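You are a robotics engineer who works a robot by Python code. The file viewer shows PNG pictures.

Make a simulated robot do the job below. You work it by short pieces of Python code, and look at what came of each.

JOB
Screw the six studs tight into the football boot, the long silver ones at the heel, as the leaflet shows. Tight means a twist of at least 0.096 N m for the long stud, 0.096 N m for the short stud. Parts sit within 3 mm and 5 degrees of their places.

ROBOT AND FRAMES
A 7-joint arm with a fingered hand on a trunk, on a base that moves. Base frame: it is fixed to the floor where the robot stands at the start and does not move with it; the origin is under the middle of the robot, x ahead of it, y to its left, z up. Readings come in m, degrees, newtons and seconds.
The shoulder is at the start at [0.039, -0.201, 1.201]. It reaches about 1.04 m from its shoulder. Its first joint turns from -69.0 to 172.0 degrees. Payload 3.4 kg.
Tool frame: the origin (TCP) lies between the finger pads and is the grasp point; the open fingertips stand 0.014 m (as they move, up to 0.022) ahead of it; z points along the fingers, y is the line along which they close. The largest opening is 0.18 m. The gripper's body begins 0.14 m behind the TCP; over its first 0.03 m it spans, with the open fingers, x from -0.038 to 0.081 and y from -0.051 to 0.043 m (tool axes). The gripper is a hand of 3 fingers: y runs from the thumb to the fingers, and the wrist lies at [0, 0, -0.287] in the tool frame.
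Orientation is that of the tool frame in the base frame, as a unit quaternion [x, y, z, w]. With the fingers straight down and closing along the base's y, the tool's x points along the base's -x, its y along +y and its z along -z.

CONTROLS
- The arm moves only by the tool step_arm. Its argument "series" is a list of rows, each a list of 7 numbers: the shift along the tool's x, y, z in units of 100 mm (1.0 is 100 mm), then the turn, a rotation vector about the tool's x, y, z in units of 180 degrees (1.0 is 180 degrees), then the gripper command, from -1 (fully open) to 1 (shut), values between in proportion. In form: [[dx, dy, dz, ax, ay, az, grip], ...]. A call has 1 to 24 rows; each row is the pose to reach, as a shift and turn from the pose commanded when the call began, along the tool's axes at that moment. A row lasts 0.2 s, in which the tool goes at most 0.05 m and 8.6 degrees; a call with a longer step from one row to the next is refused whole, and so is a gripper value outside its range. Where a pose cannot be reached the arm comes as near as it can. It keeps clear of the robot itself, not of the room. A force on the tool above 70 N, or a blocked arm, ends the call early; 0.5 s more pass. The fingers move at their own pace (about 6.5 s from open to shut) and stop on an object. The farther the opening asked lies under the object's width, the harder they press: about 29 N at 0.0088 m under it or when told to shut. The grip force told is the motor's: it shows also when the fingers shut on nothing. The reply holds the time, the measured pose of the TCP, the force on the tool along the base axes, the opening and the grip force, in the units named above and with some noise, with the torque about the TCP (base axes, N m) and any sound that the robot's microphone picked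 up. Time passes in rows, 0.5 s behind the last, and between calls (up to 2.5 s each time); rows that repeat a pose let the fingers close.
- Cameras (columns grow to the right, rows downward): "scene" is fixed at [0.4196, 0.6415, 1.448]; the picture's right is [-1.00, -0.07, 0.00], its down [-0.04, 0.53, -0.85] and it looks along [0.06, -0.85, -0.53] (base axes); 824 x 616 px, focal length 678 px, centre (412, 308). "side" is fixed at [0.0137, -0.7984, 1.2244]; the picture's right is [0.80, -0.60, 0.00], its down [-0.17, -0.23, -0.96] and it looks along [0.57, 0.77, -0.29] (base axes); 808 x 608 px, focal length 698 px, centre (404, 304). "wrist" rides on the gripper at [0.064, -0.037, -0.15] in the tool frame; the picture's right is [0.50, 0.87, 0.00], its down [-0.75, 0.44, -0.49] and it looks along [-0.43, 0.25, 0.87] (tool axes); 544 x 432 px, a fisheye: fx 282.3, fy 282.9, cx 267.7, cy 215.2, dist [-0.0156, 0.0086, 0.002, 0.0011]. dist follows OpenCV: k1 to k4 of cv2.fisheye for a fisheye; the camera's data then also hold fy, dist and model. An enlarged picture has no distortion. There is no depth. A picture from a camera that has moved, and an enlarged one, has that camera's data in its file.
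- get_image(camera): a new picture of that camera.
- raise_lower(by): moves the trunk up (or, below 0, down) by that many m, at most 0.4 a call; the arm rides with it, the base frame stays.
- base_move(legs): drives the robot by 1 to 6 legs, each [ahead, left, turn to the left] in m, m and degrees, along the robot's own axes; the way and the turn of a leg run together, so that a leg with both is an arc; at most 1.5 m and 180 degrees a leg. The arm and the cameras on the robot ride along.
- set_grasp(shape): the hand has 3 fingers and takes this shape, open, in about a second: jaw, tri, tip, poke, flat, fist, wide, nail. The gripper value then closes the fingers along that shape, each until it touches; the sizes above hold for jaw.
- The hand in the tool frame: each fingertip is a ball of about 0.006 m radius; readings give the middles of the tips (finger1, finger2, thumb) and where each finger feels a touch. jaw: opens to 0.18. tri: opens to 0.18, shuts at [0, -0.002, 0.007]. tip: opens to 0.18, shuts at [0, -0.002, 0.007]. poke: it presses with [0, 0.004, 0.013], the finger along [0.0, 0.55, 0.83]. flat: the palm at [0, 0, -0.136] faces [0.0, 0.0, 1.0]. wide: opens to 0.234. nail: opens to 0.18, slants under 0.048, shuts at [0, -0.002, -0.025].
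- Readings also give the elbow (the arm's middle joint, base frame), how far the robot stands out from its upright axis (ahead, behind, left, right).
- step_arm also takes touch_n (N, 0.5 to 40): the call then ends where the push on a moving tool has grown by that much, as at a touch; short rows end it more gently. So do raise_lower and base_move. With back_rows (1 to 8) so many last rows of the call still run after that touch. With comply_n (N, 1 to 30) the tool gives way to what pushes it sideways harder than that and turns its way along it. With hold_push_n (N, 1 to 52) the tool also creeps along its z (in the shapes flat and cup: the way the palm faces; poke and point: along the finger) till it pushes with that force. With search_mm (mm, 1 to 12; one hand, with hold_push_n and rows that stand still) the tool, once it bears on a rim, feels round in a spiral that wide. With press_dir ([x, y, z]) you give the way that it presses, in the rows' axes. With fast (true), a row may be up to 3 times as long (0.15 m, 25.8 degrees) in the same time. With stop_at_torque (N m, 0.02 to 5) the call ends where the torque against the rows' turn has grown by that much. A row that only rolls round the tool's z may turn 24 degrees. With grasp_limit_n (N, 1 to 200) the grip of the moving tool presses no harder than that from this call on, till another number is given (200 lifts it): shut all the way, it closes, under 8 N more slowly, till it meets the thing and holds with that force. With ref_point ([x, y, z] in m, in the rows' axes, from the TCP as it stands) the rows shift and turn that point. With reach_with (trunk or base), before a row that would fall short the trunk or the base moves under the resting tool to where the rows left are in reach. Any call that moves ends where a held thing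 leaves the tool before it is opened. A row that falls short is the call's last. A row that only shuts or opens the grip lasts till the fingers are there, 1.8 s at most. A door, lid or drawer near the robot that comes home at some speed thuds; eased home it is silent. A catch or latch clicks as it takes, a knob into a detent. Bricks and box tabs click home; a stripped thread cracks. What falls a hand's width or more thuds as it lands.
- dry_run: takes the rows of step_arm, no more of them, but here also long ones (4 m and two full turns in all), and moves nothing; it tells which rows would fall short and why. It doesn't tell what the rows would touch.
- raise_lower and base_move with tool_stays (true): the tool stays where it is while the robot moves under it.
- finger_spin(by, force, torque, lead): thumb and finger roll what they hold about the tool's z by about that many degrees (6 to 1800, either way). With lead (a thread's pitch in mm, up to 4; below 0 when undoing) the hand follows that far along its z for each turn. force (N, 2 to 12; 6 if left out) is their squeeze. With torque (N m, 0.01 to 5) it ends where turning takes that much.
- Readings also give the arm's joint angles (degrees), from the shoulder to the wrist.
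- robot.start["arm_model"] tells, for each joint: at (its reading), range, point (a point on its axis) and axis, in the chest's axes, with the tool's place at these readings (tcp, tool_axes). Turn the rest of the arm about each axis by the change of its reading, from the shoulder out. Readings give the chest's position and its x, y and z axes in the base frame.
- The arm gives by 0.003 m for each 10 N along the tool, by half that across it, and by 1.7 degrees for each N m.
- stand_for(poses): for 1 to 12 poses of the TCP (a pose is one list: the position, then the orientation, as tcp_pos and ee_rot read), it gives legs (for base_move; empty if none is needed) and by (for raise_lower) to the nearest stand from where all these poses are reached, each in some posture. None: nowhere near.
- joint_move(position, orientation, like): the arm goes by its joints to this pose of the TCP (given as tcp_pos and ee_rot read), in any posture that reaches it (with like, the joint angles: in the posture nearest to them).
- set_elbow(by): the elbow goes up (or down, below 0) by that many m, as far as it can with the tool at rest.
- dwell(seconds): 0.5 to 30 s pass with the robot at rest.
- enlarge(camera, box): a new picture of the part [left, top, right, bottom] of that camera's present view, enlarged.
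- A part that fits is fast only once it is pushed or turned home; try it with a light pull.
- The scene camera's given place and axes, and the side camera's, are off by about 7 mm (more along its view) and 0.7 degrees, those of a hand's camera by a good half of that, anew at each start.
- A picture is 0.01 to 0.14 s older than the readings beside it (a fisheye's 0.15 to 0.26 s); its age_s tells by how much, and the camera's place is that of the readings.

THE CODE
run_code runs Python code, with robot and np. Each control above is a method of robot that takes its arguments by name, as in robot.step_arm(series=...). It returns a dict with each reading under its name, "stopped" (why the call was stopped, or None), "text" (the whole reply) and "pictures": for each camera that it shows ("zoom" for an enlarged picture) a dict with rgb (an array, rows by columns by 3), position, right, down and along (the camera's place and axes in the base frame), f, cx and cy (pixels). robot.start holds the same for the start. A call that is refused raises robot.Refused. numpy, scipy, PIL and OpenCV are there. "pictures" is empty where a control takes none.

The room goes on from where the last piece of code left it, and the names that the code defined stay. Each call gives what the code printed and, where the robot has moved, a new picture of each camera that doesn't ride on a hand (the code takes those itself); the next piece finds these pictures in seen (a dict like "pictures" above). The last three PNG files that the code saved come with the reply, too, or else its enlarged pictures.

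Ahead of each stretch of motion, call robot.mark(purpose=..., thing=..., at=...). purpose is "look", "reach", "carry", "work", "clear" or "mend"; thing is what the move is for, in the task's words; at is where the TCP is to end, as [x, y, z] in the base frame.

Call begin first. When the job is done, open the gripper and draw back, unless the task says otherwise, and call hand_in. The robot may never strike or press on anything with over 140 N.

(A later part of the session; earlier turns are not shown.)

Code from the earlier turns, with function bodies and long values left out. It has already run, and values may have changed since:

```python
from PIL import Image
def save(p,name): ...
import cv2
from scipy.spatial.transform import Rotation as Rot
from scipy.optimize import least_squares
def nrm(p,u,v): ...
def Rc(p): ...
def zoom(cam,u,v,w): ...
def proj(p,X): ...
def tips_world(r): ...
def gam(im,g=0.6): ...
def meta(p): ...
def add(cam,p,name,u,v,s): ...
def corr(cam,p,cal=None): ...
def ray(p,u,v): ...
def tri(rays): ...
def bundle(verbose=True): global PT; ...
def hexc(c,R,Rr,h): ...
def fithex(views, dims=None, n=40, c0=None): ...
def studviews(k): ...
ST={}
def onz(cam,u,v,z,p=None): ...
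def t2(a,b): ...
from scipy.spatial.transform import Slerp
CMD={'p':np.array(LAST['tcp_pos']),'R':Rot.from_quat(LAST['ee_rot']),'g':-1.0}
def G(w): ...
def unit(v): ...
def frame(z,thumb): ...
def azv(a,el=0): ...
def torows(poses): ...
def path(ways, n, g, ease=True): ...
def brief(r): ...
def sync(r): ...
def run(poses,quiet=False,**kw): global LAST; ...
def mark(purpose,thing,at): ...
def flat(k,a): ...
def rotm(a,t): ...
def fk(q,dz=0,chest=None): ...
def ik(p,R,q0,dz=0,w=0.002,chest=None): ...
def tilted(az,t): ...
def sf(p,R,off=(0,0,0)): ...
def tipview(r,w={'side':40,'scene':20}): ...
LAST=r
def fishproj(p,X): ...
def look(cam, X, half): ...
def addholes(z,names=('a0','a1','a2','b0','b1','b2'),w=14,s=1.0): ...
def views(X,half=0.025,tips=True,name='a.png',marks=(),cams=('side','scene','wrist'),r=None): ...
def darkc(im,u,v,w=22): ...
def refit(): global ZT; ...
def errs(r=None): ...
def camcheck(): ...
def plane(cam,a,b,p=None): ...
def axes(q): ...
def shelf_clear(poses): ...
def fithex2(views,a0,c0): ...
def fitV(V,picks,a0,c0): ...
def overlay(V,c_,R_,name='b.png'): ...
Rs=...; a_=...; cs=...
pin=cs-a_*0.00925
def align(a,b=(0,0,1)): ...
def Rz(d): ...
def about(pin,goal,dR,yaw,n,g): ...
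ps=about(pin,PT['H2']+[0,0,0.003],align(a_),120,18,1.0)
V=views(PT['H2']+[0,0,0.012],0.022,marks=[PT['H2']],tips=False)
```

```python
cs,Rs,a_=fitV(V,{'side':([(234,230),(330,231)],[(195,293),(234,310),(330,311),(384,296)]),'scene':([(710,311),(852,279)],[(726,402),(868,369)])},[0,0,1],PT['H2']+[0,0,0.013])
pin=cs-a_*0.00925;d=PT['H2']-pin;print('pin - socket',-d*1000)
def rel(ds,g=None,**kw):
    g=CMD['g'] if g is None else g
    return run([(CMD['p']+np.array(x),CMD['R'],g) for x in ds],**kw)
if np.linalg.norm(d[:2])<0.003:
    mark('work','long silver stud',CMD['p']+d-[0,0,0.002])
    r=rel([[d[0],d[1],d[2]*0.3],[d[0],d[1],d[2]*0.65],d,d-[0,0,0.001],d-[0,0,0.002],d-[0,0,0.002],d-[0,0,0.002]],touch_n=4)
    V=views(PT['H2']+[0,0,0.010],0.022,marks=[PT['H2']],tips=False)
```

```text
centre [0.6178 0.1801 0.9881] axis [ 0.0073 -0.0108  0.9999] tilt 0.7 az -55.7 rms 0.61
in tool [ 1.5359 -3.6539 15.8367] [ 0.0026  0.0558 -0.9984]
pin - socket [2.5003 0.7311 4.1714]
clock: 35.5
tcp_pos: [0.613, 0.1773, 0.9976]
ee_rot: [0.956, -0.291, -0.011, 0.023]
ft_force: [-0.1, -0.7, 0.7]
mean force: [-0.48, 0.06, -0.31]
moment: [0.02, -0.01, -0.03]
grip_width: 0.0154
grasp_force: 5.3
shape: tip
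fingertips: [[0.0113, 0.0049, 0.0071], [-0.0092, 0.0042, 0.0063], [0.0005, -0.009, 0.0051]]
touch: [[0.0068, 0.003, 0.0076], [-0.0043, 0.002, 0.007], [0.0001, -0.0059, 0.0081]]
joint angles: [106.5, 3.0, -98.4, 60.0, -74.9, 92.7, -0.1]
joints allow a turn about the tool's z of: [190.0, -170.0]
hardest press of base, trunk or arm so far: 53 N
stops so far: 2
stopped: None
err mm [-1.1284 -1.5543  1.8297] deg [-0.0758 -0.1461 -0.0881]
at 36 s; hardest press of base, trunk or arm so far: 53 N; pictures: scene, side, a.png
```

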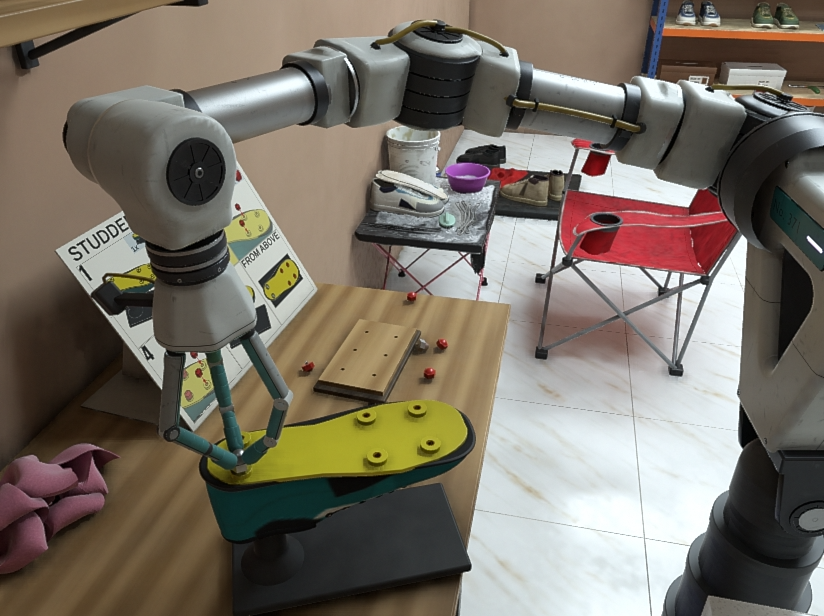

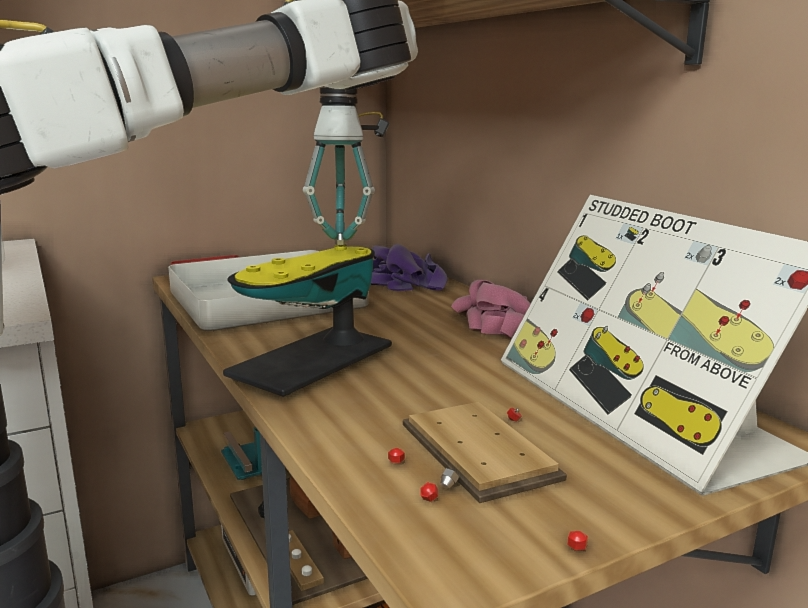

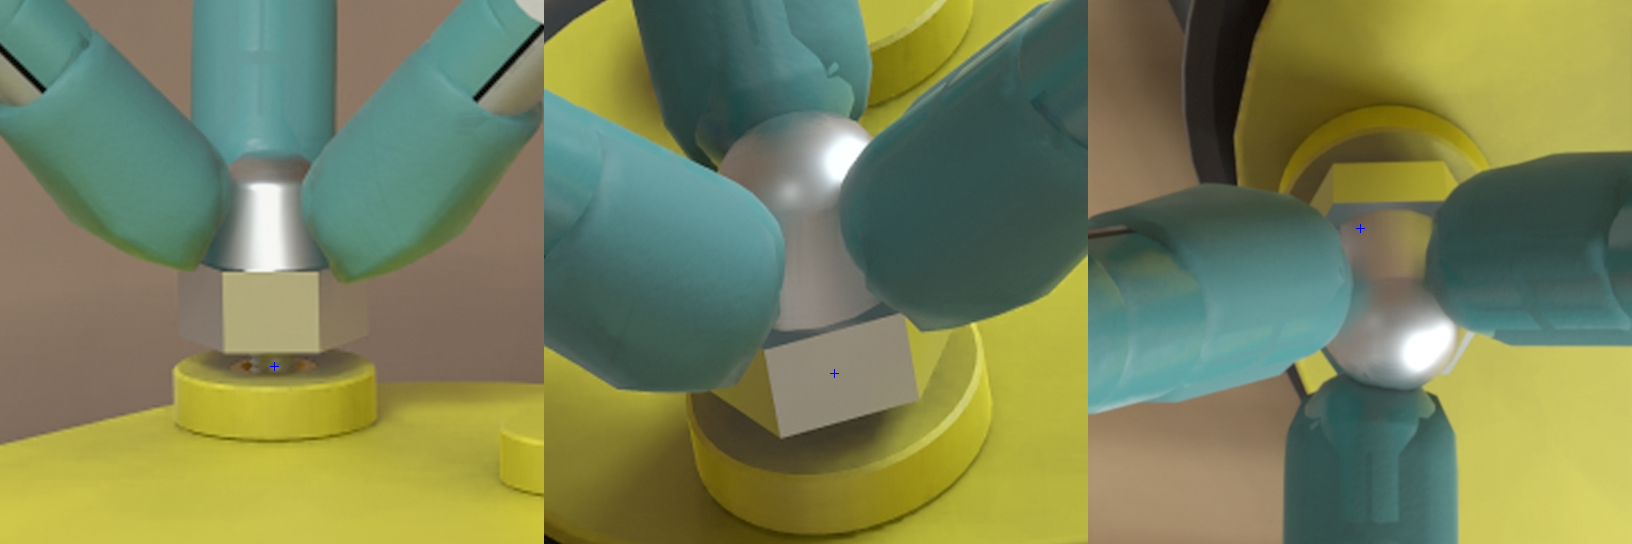

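```python
cs,Rs,a_=fitV(V,{'side':([(223,272),(319,273)],[(180,337),(223,353),(319,353),(369,337)]),'scene':([(764,350),(904,313)],[(780,438),(920,399)])},[0,0,1],PT['H2']+[0,0,0.007])
print((cs-PT['H2'])*1000)
CMD['p']=CMD['p']+[0.00104,0.00109,0]
mark('work','long silver stud',CMD['p'])
ps=[(CMD['p'],CMD['R'],1.0)]*2+about(PT['H2'],PT['H2'],Rot.identity(),-120,18,1.0)
pend=ps[-1]
r=run(ps,hold_push_n=3,stop_at_torque=0.12)
V=views(PT['H2']+[0,0,0.010],0.022,marks=[PT['H2']],tips=False)
```

```text
centre [0.6153 0.1792 0.982 ] axis [0.0111 0.0037 0.9999] tilt 0.7 az 18.6 rms 0.56
in tool [ 0.9521 -3.6261 15.3835] [-0.0005  0.0411 -0.9992]
[ 0.0104 -0.2529  7.3834]
clock: 40.1
tcp_pos: [0.6133, 0.177, 0.997]
ee_rot: [-0.227, 0.974, 0.028, 0.002]
ft_force: [2.7, -1.3, 2.9]
moment: [-0.05, -0.03, 0.03]
grip_width: 0.0154
grasp_force: 7.1
shape: tip
fingertips: [[0.0103, 0.0041, 0.0066], [-0.0092, 0.0042, 0.0063], [0.0005, -0.009, 0.0051]]
touch: [[0.0071, 0.0047, 0.0081], [-0.005, 0.002, 0.007], [0.0013, -0.0066, 0.0067]]
joint angles: [109.5, 7.1, -103.3, 65.9, -69.3, 84.0, 120.0]
joints allow a turn about the tool's z of: [50.0, -290.0]
hardest press of base, trunk or arm so far: 53 N
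stops so far: 2
stopped: None
err mm [-2.4436 -2.2909  1.2297] deg [ 0.301  -0.2405 -0.0021]
at 40 s; hardest press of base, trunk or arm so far: 53 N; pictures: scene, side, a.png
```

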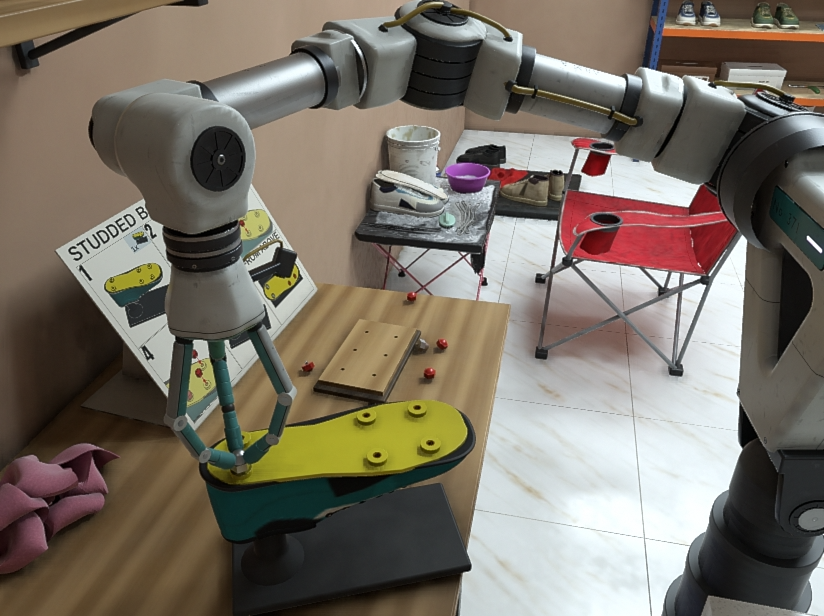

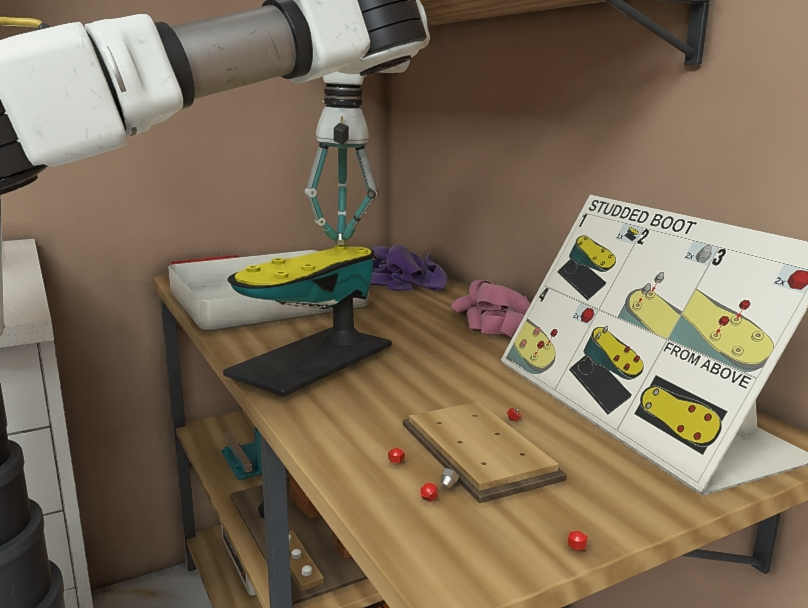

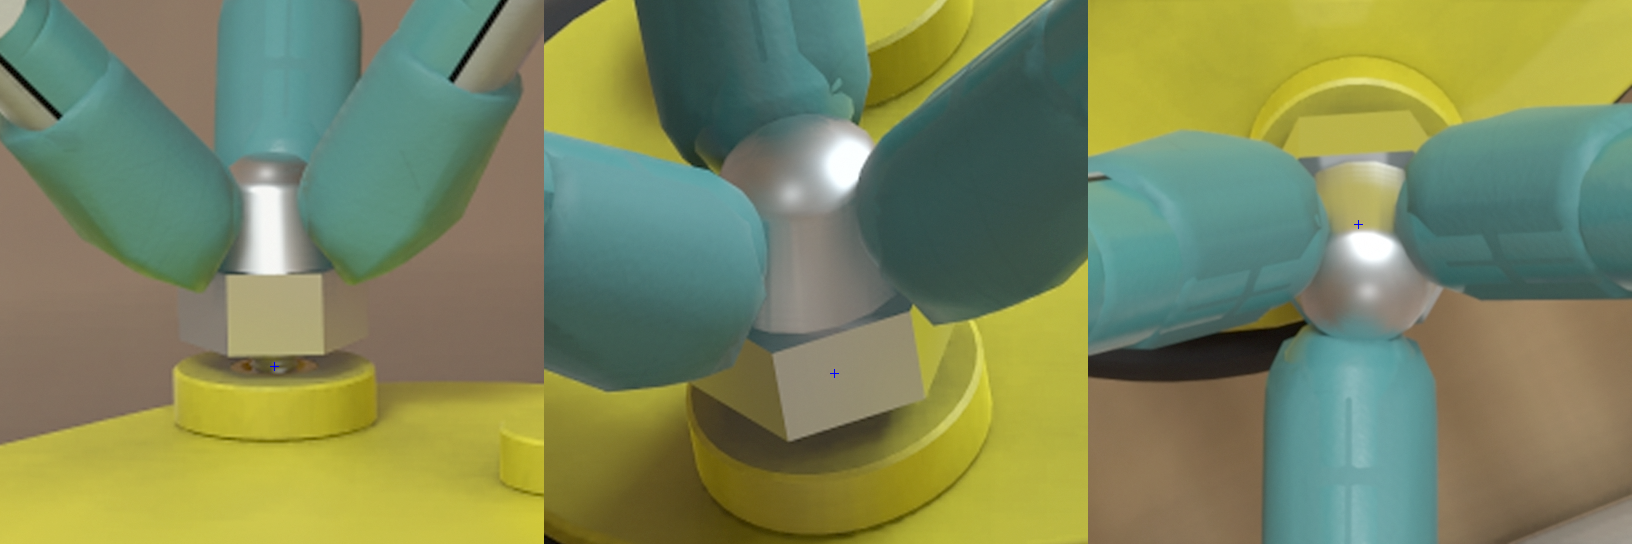

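```python
cs,Rs,a_=fitV(V,{'side':([(227,275),(322,275)],[(180,340),(227,356),(323,355),(368,338)]),'scene':([(772,353),(909,312)],[(788,441),(924,399)])},[0,0,1],PT['H2']+[0,0,0.007])
print((cs-PT['H2'])*1000)
def flataz(R_,near):
    n=R_.apply(azv(30));a=np.degrees(np.arctan2(n[1],n[0]));return near+(a-near+30)%60-30
def run(poses,quiet=False,**kw):
    global LAST
    r=robot.step_arm(series=torows(poses),**kw);LAST=r
    CMD['p'],CMD['R'],CMD['g']=np.array(poses[-1][0]),poses[-1][1],poses[-1][2]
    e=np.array(r['tcp_pos'])-CMD['p'];ea=np.degrees((Rot.from_quat(r['ee_rot'])*CMD['R'].inv()).as_rotvec())
    if not quiet: brief(r)
    print('err mm',e*1000,'deg',ea)
    if r['stopped'] or np.linalg.norm(e)>0.007: sync(r);print('SYNCED',r['stopped'])
    return r
CMD['p'],CMD['R']=pend[0]+[-0.0008,0.0004,-0.0003],pend[1]
fa=flataz(Rs,-60);print(fa)
Rv=frame([0,0,-1],azv(fa));tg=np.r_[PT['H2'][:2],cs[2]+0.008]
mark('reach','long silver stud',tg)
g=G(0.025)
r=run([(CMD['p'],CMD['R'],g)]+path([(tg,Rv)],4,g))
LASTc=dict(LAST,tcp_pos=CMD['p'])
V=views(PT['H2']+[0,0,0.008],0.026,marks=[PT['H2']],r=LASTc)
```

```text
centre [0.6153 0.1793 0.9818] axis [ 0.0069 -0.001   1.    ] tilt 0.4 az -8.1 rms 0.51
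in tool [-2.5232  0.3613 15.2678] [-0.0224  0.0497 -0.9985]
[ 0.0019 -0.1679  7.1545]
-61.171889798766415
clock: 43.0
tcp_pos: [0.6123, 0.1772, 0.9895]
ee_rot: [-0.247, 0.969, 0.001, -0.002]
ft_force: [0.2, -0.3, 1.0]
moment: [0.01, -0.03, 0.01]
grip_width: 0.0236
grasp_force: 0.1
shape: tip
fingertips: [[0.0169, 0.0091, 0.0077], [-0.0158, 0.0095, 0.0073], [0.0001, -0.0195, 0.0073]]
joint angles: [109.6, 5.0, -104.4, 64.6, -70.3, 85.5, 118.1]
joints allow a turn about the tool's z of: [70.0, -290.0]
hardest press of base, trunk or arm so far: 53 N
stops so far: 2
stopped: None
err mm [-2.9674 -2.2516 -0.3175] deg [ 0.0539  0.2505 -0.2276]
at 43 s; hardest press of base, trunk or arm so far: 53 N; pictures: scene, side, a.png
```

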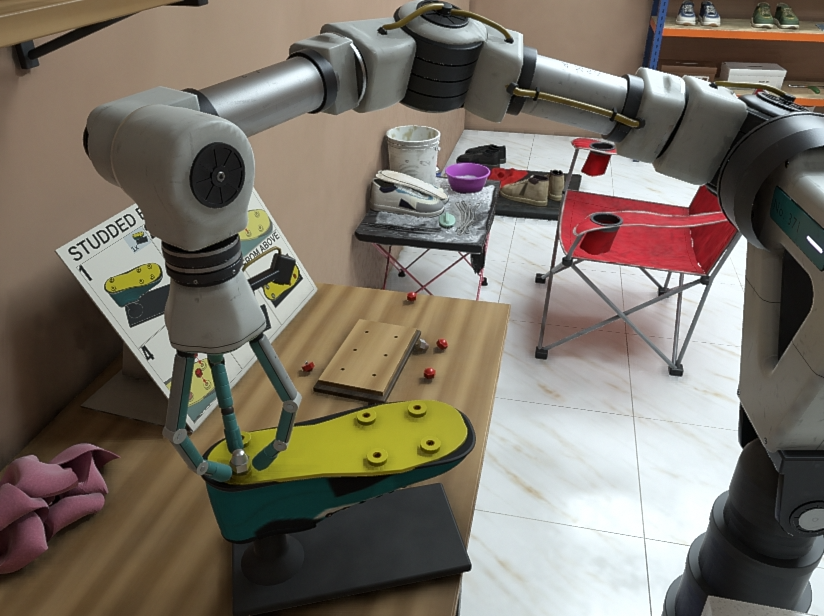

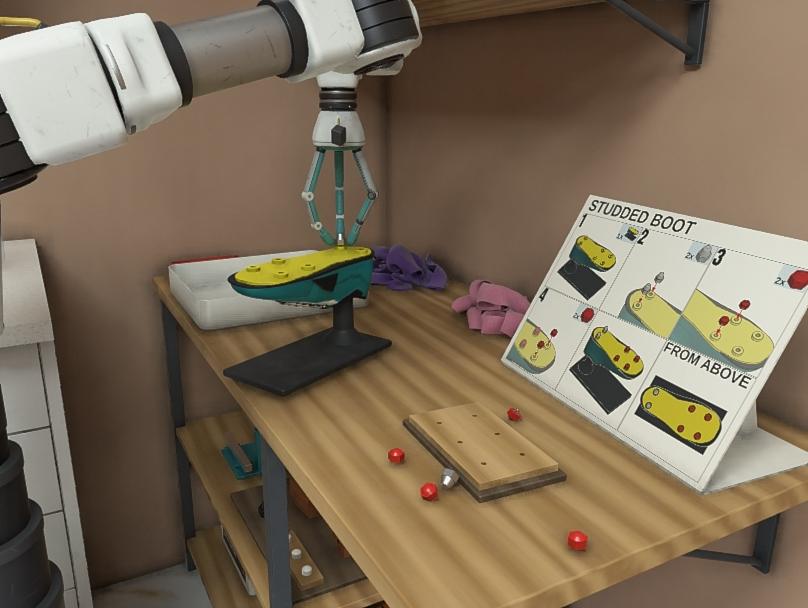

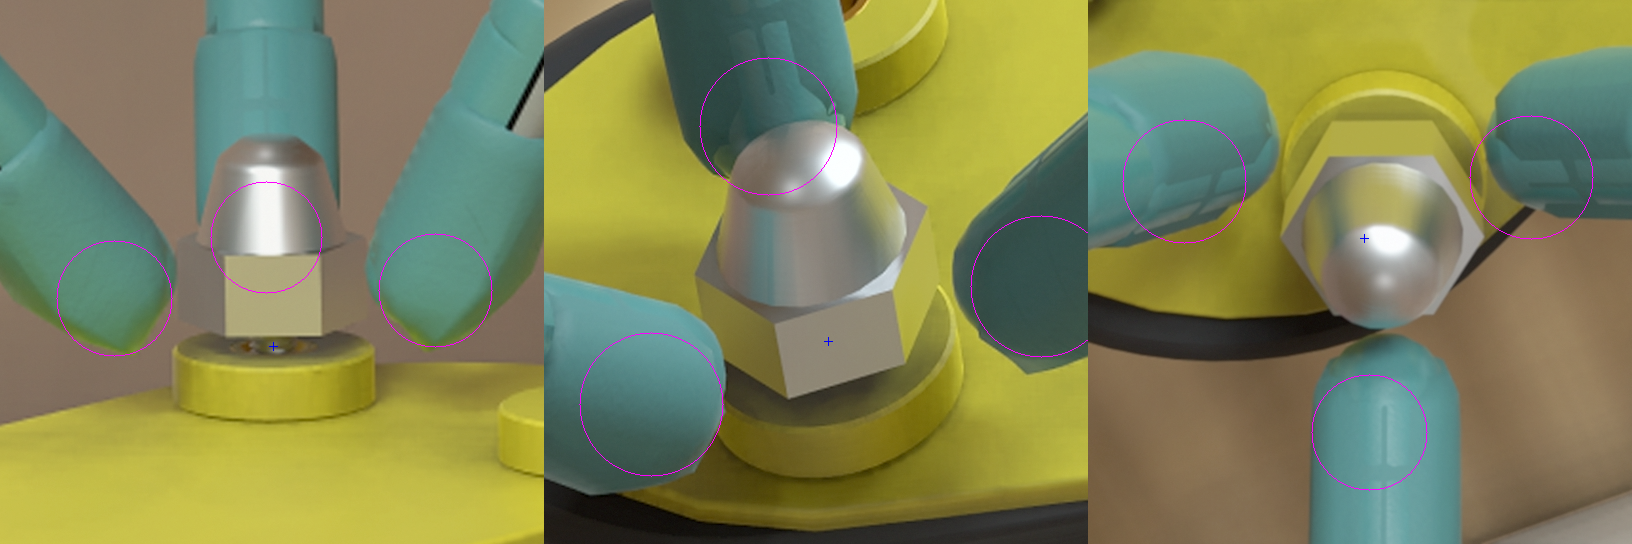

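```python
mark('work','long silver stud',CMD['p']-[0,0,0.005])
r=rel([[0.0003,0,-0.002]],quiet=True)
CMD['p']=tg.copy()
def spin(by=1800,force=6,torque=0.13):
    global LAST
    p0=np.array(LAST['tcp_pos'])
    r=robot.finger_spin(by=by,force=force,torque=torque,lead=0.8);LAST=r;brief(r)
    print('moved',(np.array(r['tcp_pos'])-p0)*1000,np.degrees((Rot.from_quat(r['ee_rot'])*CMD['R'].inv()).as_rotvec()))
    return r
r=spin()
V=views(PT['H2']+[0,0,0.008],0.026,marks=[PT['H2']],tips=False)
```

```text
err mm [-2.8674 -2.0516  0.8825] deg [-0.1966  0.3044 -0.2276]
clock: 102.8
tcp_pos: [0.6131, 0.1768, 0.9842]
ee_rot: [0.182, 0.983, 0.005, -0.002]
ft_force: [-0.1, 0.4, -0.5]
mean force: [-0.25, -0.05, 0.21]
moment: [-0.02, -0.01, 0.0]
grip_width: 0.0234
grasp_force: 0.1
shape: tip
fingertips: [[0.016, 0.0088, 0.0067], [-0.0151, 0.0098, 0.0071], [-0.0003, -0.0192, 0.0076]]
joint angles: [102.2, 6.2, -92.3, 64.8, -81.8, 91.8, 169.5]
hardest press of base, trunk or arm so far: 53 N
stops so far: 2
fingers rolled: 1130.0
strokes: 7
stopped: None
moved [ 0.4 -0.6 -4.5] [  0.514    0.3764 -49.8064]
at 103 s; hardest press of base, trunk or arm so far: 53 N; pictures: scene, side, a.png
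```

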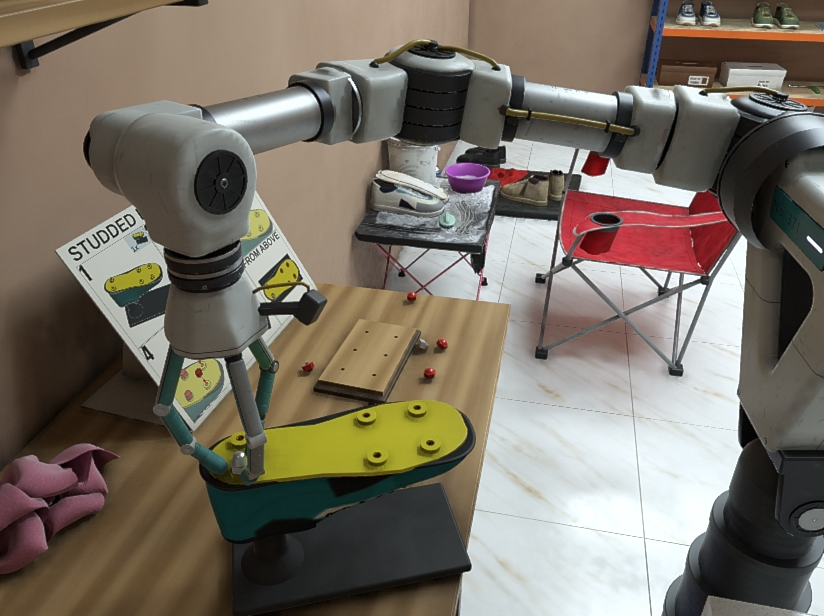

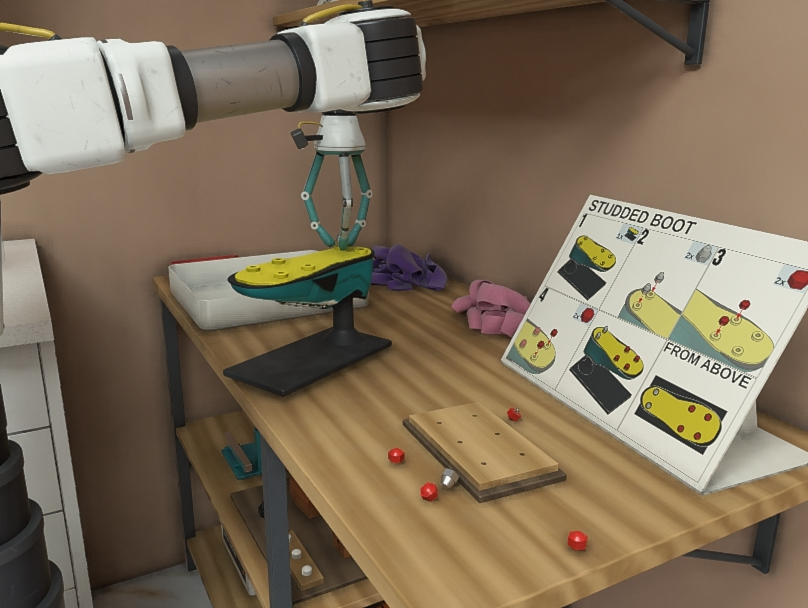

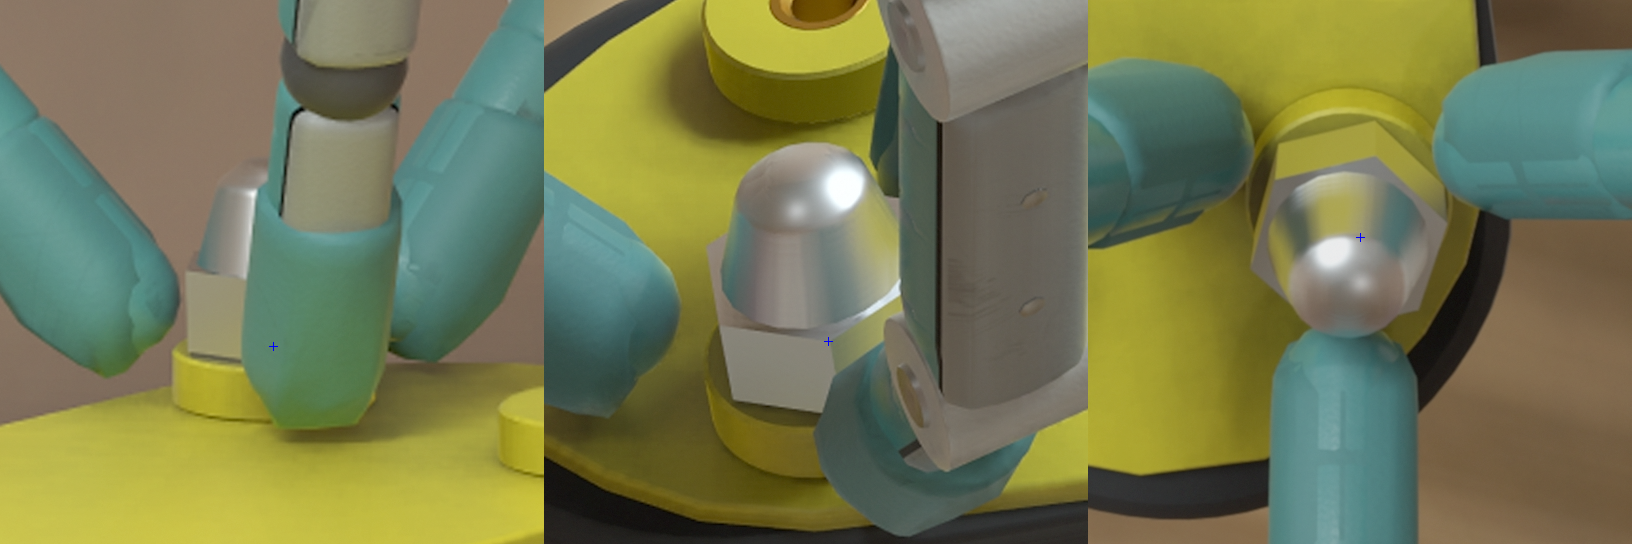

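```python
r=spin(by=540)
V=views(PT['H2']+[0,0,0.008],0.026,marks=[PT['H2']],tips=False)
```

```text
clock: 139.3
tcp_pos: [0.6124, 0.1783, 0.9815]
ee_rot: [0.727, -0.686, -0.008, 0.0]
ft_force: [0.1, 0.0, 0.8]
mean force: [-0.14, -0.3, 0.17]
moment: [-0.02, 0.0, 0.01]
grip_width: 0.0222
grasp_force: 0.0
shape: tip
fingertips: [[0.016, 0.0088, 0.0067], [-0.0148, 0.0092, 0.0072], [0.0006, -0.018, 0.0077]]
joint angles: [99.4, 5.8, -87.8, 63.7, -85.6, 94.7, 55.0]
hardest press of base, trunk or arm so far: 53 N
stops so far: 2
fingers rolled: 242.0
strokes: 5
stopped: the twist at the wrist rose to the torque asked for
stopped: the twist at the wrist rose to the torque asked for
moved [-0.7  1.5 -2.7] [ 0.9369  0.2408 64.4945]
at 139 s; hardest press of base, trunk or arm so far: 53 N; pictures: scene, side, a.png
```

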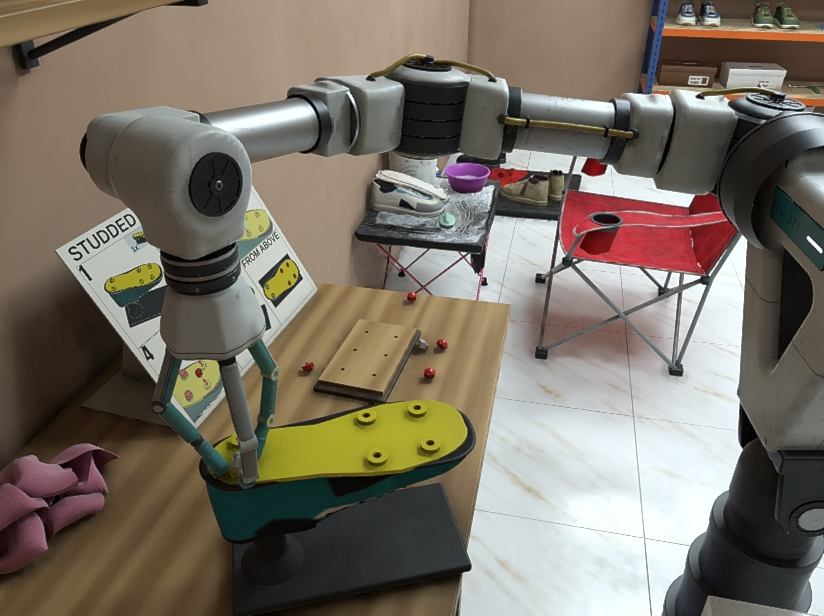

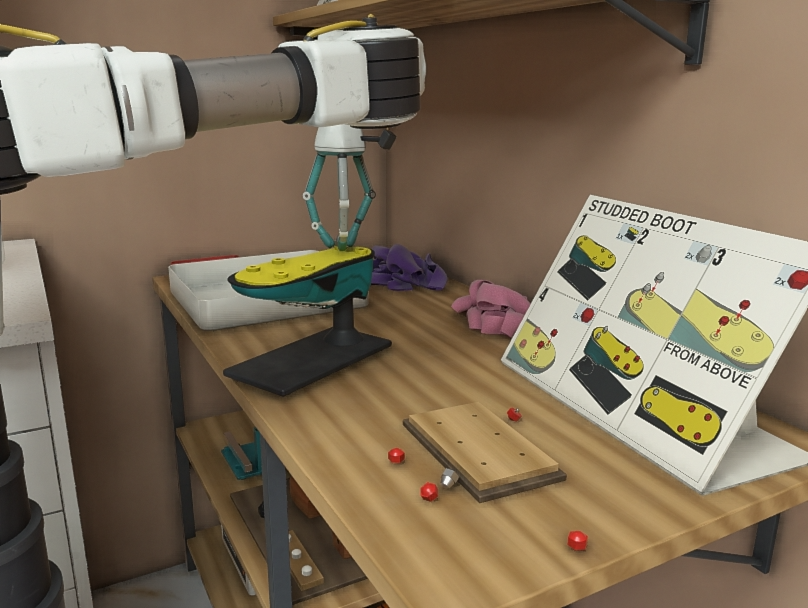

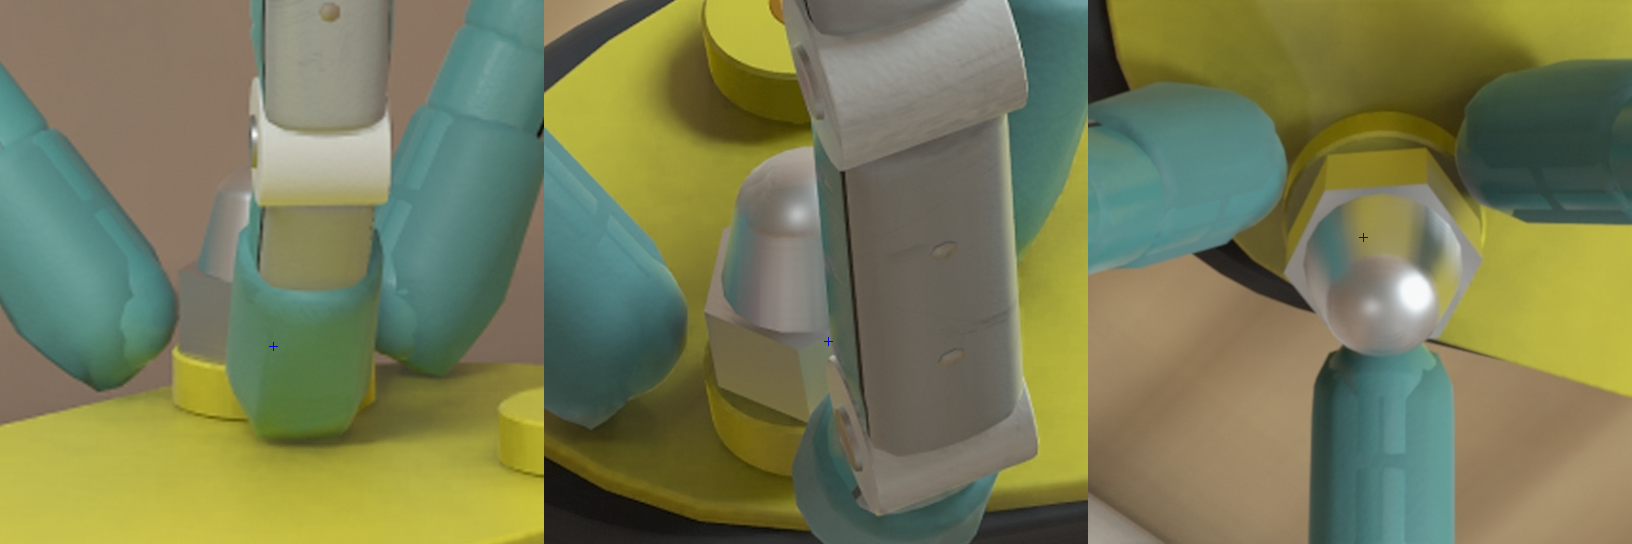

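```python
Vb=V
CMD['R']=frame([0,0,-1],azv(fa+64.5));CMD['p']=np.r_[PT['H2'][:2],PT['H2'][2]+0.0026+0.0075];CMD['g']=G(0.022)
mark('work','long silver stud',CMD['p']+[0,0,0.004])
p1=CMD['p']+[0,0,0.004]
r=run([(p1,CMD['R'],G(0.022))]*2+[(p1,CMD['R'],1.0)]*3,grasp_limit_n=13)
V=views(PT['H2']+[0,0,0.008],0.026,marks=[PT['H2']],tips=False)
```

```text
clock: 141.0
tcp_pos: [0.613, 0.1791, 0.9867]
ee_rot: [0.727, -0.687, -0.008, 0.0]
ft_force: [1.2, 0.0, 0.1]
mean force: [0.48, 0.02, -0.24]
moment: [0.03, -0.04, 0.0]
grip_width: 0.0148
grasp_force: 9.4
shape: tip
fingertips: [[0.0121, 0.0083, 0.0072], [-0.0112, 0.0072, 0.0064], [-0.0003, -0.0128, 0.0071]]
touch: [[0.0082, 0.0047, 0.0068], [-0.0073, 0.0045, 0.0072], [0.0005, -0.008, 0.0067]]
joint angles: [99.7, 5.8, -87.6, 63.8, -85.4, 95.0, 55.1]
joints allow a turn about the tool's z of: [120.0, -220.0]
hardest press of base, trunk or arm so far: 53 N
stops so far: 2
stopped: None
err mm [-2.2674 -0.3516 -2.0631] deg [ 0.629   0.6666 -0.0873]
at 141 s; hardest press of base, trunk or arm so far: 53 N; pictures: scene, side, a.png
```

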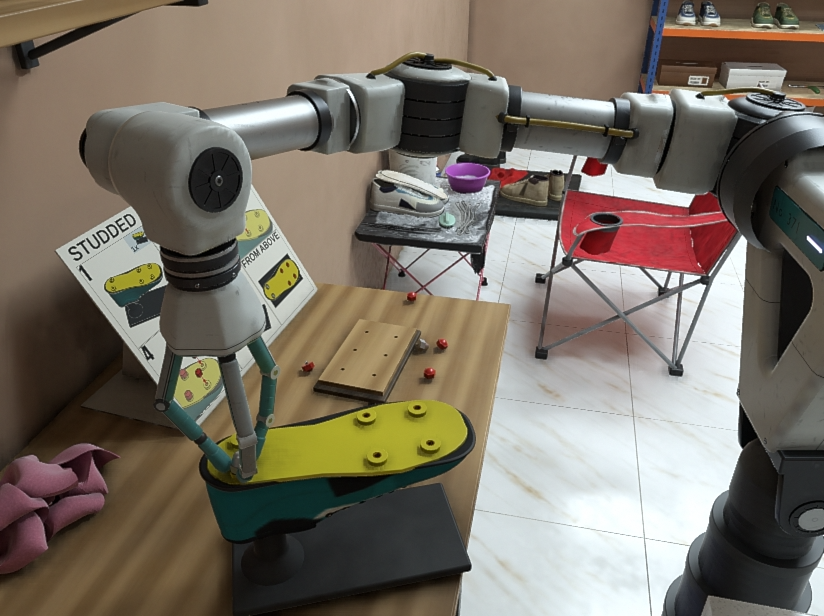

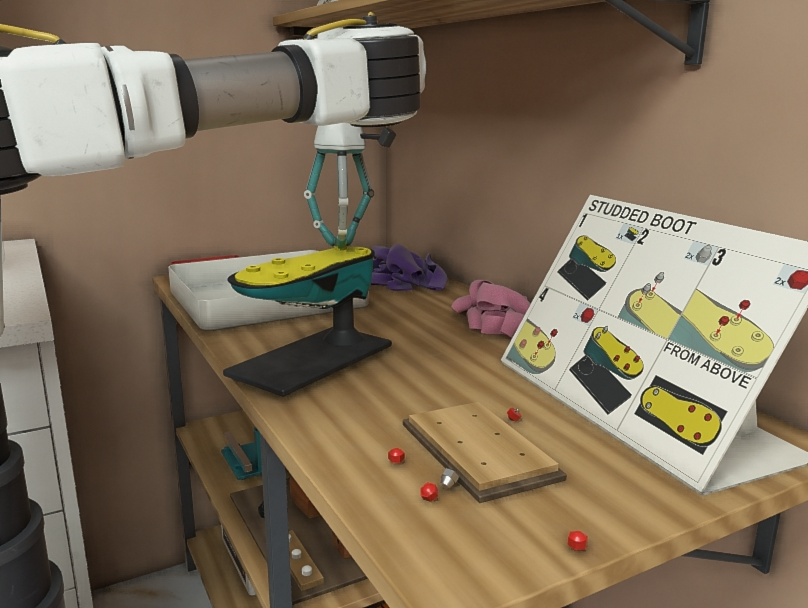

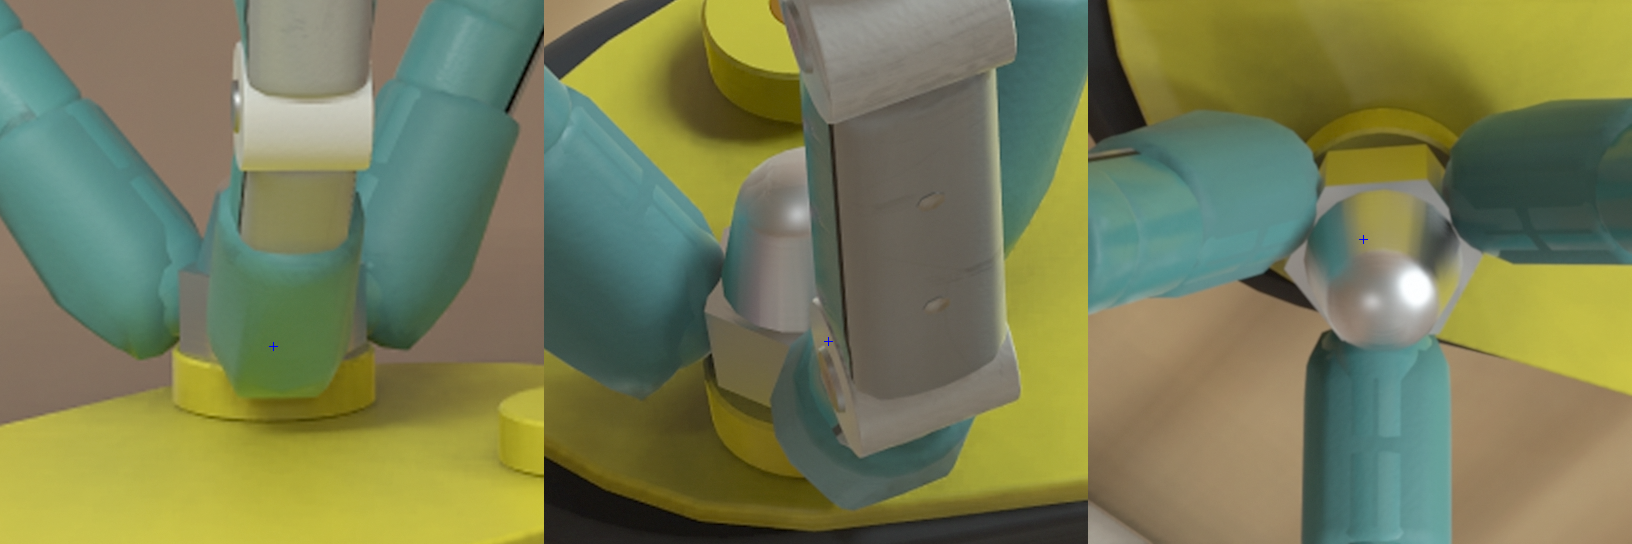

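```python
def twist(total=36,n=24,tq=0.125,**kw):
    p0,R0=CMD['p'].copy(),CMD['R'];Rm0=Rot.from_quat(LAST['ee_rot'])
    r=run([(p0,R0*Rz(total*(i+1)/n),1.0) for i in range(n)],stop_at_torque=tq,**kw)
    a=np.degrees((Rm0.inv()*Rot.from_quat(r['ee_rot'])).as_rotvec());print('turned',a)
    if r['stopped']: CMD['p']=p0
    return r
r=twist()
V=views(PT['H2']+[0,0,0.008],0.026,marks=[PT['H2']],tips=False)
```

```text
clock: 144.1
tcp_pos: [0.6141, 0.1792, 0.9871]
ee_rot: [-0.642, 0.767, 0.009, 0.001]
ft_force: [1.7, 0.4, -0.1]
moment: [-0.02, -0.01, 0.11]
grip_width: 0.0147
grasp_force: 12.4
shape: tip
fingertips: [[0.0138, 0.0057, 0.007], [-0.0091, 0.0064, 0.0066], [-0.0003, -0.0128, 0.0071]]
touch: [[0.0113, 0.0049, 0.0075], [-0.0058, 0.0055, 0.0069], [0.0009, -0.0088, 0.0073]]
joint angles: [99.8, 5.9, -87.8, 63.8, -85.2, 94.7, 68.4]
joints allow a turn about the tool's z of: [100.0, -240.0]
hardest press of base, trunk or arm so far: 53 N
stops so far: 2
stopped in row 10: the torque grew by the amount asked; the commanded pose is now the measured one
stopped: stopped in row 10: the torque grew by the amount asked; the commanded pose is now the measured one
err mm [-1.1674 -0.2516 -1.6631] deg [ 0.9659  0.3966 22.5318]
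SYNCED stopped in row 10: the torque grew by the amount asked; the commanded pose is now the measured one
turned [ 0.0781 -0.2404 13.3784]
at 144 s; hardest press of base, trunk or arm so far: 53 N; pictures: scene, side, a.png
```

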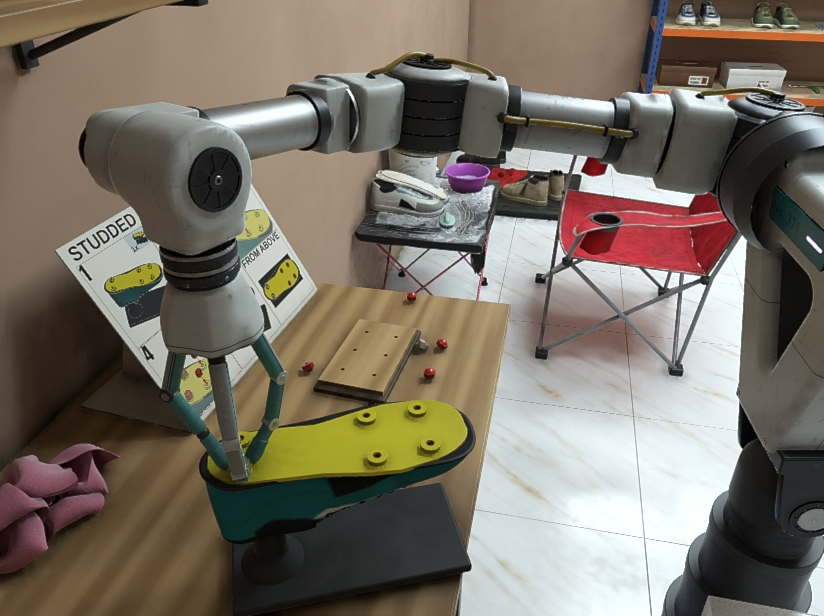

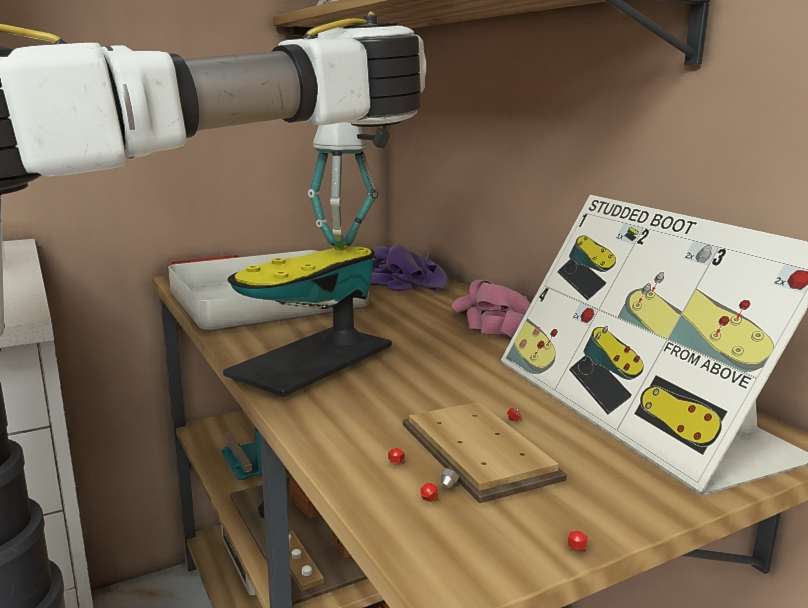

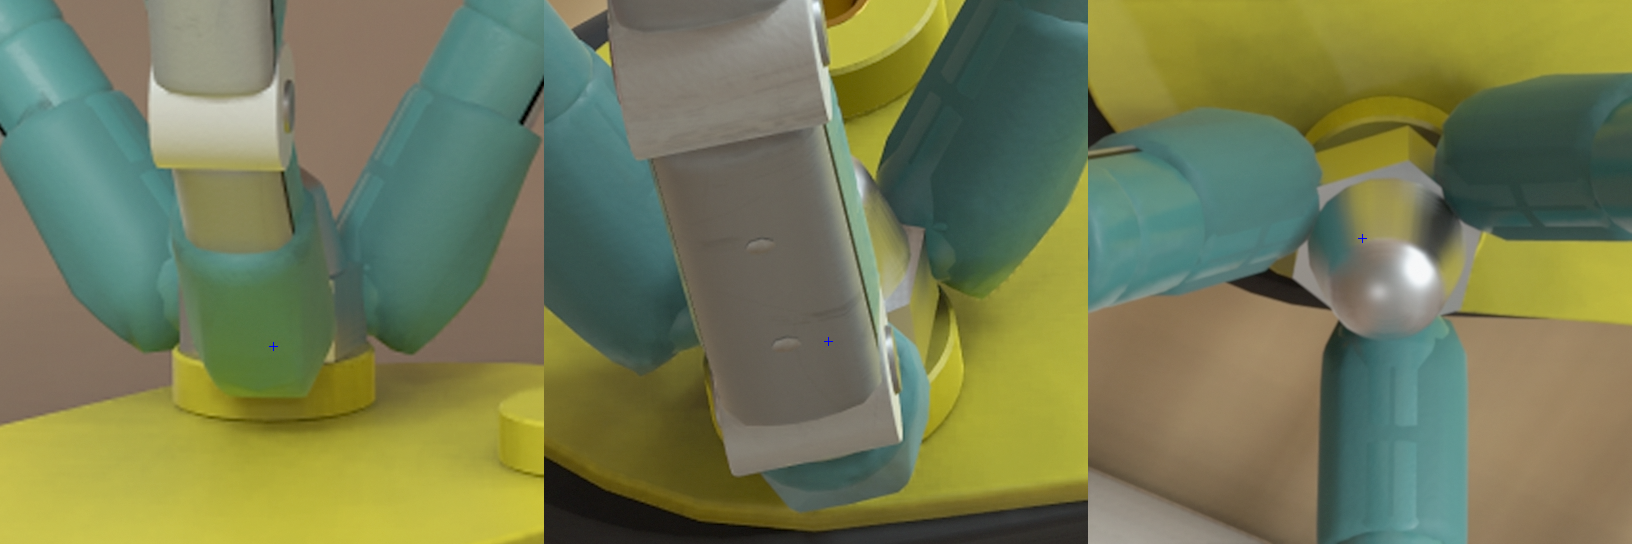

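```python
CMD['p']=np.array([0.6133,0.1786,0.9867])
OFFB=np.array([-0.0023,-0.0014,-0.001])
ZB=0.0073
def pinch_pose(c_,az,alpha,r_,roll=0):
    # the hand leans by alpha toward az, thumb on the far/upper side; the line finger1-finger2 passes through c_
    R_=frame(tilted(az,alpha),azv(az+180,alpha))*Rz(roll)
    return c_-R_.apply([0,0.5*r_+0.0003,ZB]),R_
c,R=ST['L2'];ax=R.apply([0,0,1]);azL=np.degrees(np.arctan2(ax[1],ax[0]))
for al in(63,58):
    pp,Rp=pinch_pose(c,azL,al,0.018)
    p2,R2_=pinch_pose(PT['a0']+[0,0,0.016],azL,-20,0.014)
    Rm=Slerp([0,1],Rot.concatenate([CMD['R'],Rp]))
    ways=[(CMD['p']+[-0.002,0,0.026],CMD['R']),(np.array([0.57,0.03,1.012]),Rm(0.2)),(pp+[0.01,0.04,0.11],Rm(0.9)),(pp+[0,0,0.03],Rp)]
    ps=[(w[0],w[1],G(0.03)) for w in ways]+[(pp,Rp,G(.03)),(pp+[0,0,.03],Rp,G(.03)),(p2,R2_,G(.03))]
    print(al,robot.dry_run(series=torows(ps))['text'])
    q=np.array(LAST['joint angles'])
    for p_,R_,g in path(ways,12,0):
        q,e=ik(p_,R_,q,w=0.01);print(q.round(0),'%.3f'%e,fk(q)[2][3],fk(q)[2][5])
```

```text
63 every row is in reach
fingertips at the last pose, as now bent (base frame): [[0.514, -0.304, 0.835], [0.505, -0.283, 0.835], [0.526, -0.285, 0.828]]
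[ 109.    6. -102.   64.  -71.   87.   66.] 0.001 [ 0.447  -0.1408  1.2957] [0.6153 0.1742 1.2929]
[ 111.    8. -102.   67.  -71.   86.   67.] 0.001 [ 0.4444 -0.1492  1.304 ] [0.6047 0.17   1.2999]
[ 112.   15. -101.   78.  -75.   84.   70.] 0.000 [ 0.437  -0.1962  1.3105] [0.5758 0.1326 1.2988]
[ 113.   26. -100.   92.  -81.   82.   71.] 0.000 [ 0.4152 -0.2704  1.3105] [0.5373 0.0647 1.2958]
[112.  39. -98. 107. -88.  81.  71.] 0.000 [ 0.3776 -0.3461  1.2973] [ 0.4858 -0.0062  1.2874]
[ 107.   56.  -92.  124. -101.   79.   68.] 0.001 [ 0.3076 -0.4313  1.2552] [ 0.412  -0.0899  1.258 ]
[  87.   78.  -74.  137. -112.   71.   56.] 0.002 [ 0.1833 -0.4996  1.1961] [ 0.3412 -0.1795  1.2108]
[  70.  100.  -71.  142. -120.   43.   45.] 0.003 [ 0.0434 -0.5137  1.2253] [ 0.2837 -0.2588  1.1528]
[  88.  112. -103.  138. -123.   22.   27.] 0.003 [-0.0402 -0.4986  1.2048] [ 0.2459 -0.3157  1.092 ]
[  91.  114. -114.  132. -118.   10.   13.] 0.003 [-0.0569 -0.4931  1.1957] [ 0.2336 -0.3433  1.0506]
[ 23. 108. -75. 126. -87. -27. -16.] 0.001 [ 0.0519 -0.5052  1.2863] [ 0.2261 -0.3601  1.0107]
[ 10. 106. -66. 122. -89. -33. -14.] 0.000 [ 0.0782 -0.5074  1.2787] [ 0.2227 -0.3684  0.9835]
58 every row is in reach
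fingertips at the last pose, as now bent (base frame): [[0.514, -0.304, 0.835], [0.505, -0.283, 0.835], [0.526, -0.285, 0.828]]
[ 109.    6. -102.   64.  -71.   87.   66.] 0.001 [ 0.447  -0.1408  1.2957] [0.6153 0.1742 1.2929]
[ 111.    8. -102.   67.  -71.   86.   67.] 0.001 [ 0.4445 -0.1489  1.3039] [0.6053 0.17   1.2999]
[ 112.   14. -101.   78.  -75.   84.   69.] 0.000 [ 0.4373 -0.1951  1.3102] [0.5779 0.1329 1.299 ]
[ 113.   26. -100.   92.  -80.   82.   70.] 0.000 [ 0.4159 -0.2687  1.3105] [0.5411 0.0653 1.2964]
[112.  38. -98. 106. -87.  81.  70.] 0.000 [ 0.3791 -0.3435  1.2982] [ 0.4922 -0.0052  1.2891]
[108.  55. -92. 122. -98.  79.  67.] 0.001 [ 0.3116 -0.4275  1.2583] [ 0.4218 -0.0881  1.2626]
[  90.   76.  -77.  135. -108.   73.   55.] 0.001 [ 0.1947 -0.4961  1.2004] [ 0.3536 -0.1767  1.2196]
[  63.   98.  -63.  140. -115.   47.   42.] 0.002 [ 0.0587 -0.5145  1.2264] [ 0.2973 -0.2552  1.1663]
[  77.  109.  -90.  138. -119.   25.   28.] 0.003 [-0.018  -0.5036  1.2287] [ 0.2594 -0.3115  1.1104]
[  81.  111. -102.  133. -118.   15.   18.] 0.003 [-0.0359 -0.4994  1.2196] [ 0.2468 -0.3389  1.0705]
[  85.  111. -113.  129. -116.    7.    9.] 0.003 [-0.0386 -0.4991  1.2058] [ 0.239  -0.3559  1.032 ]
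[ 23. 106. -74. 124. -85. -22. -18.] 0.000 [ 0.056  -0.507   1.2788] [ 0.2353 -0.3639  1.0055]
at 144 s; hardest press of base, trunk or arm so far: 53 N; pictures: scene, side
```

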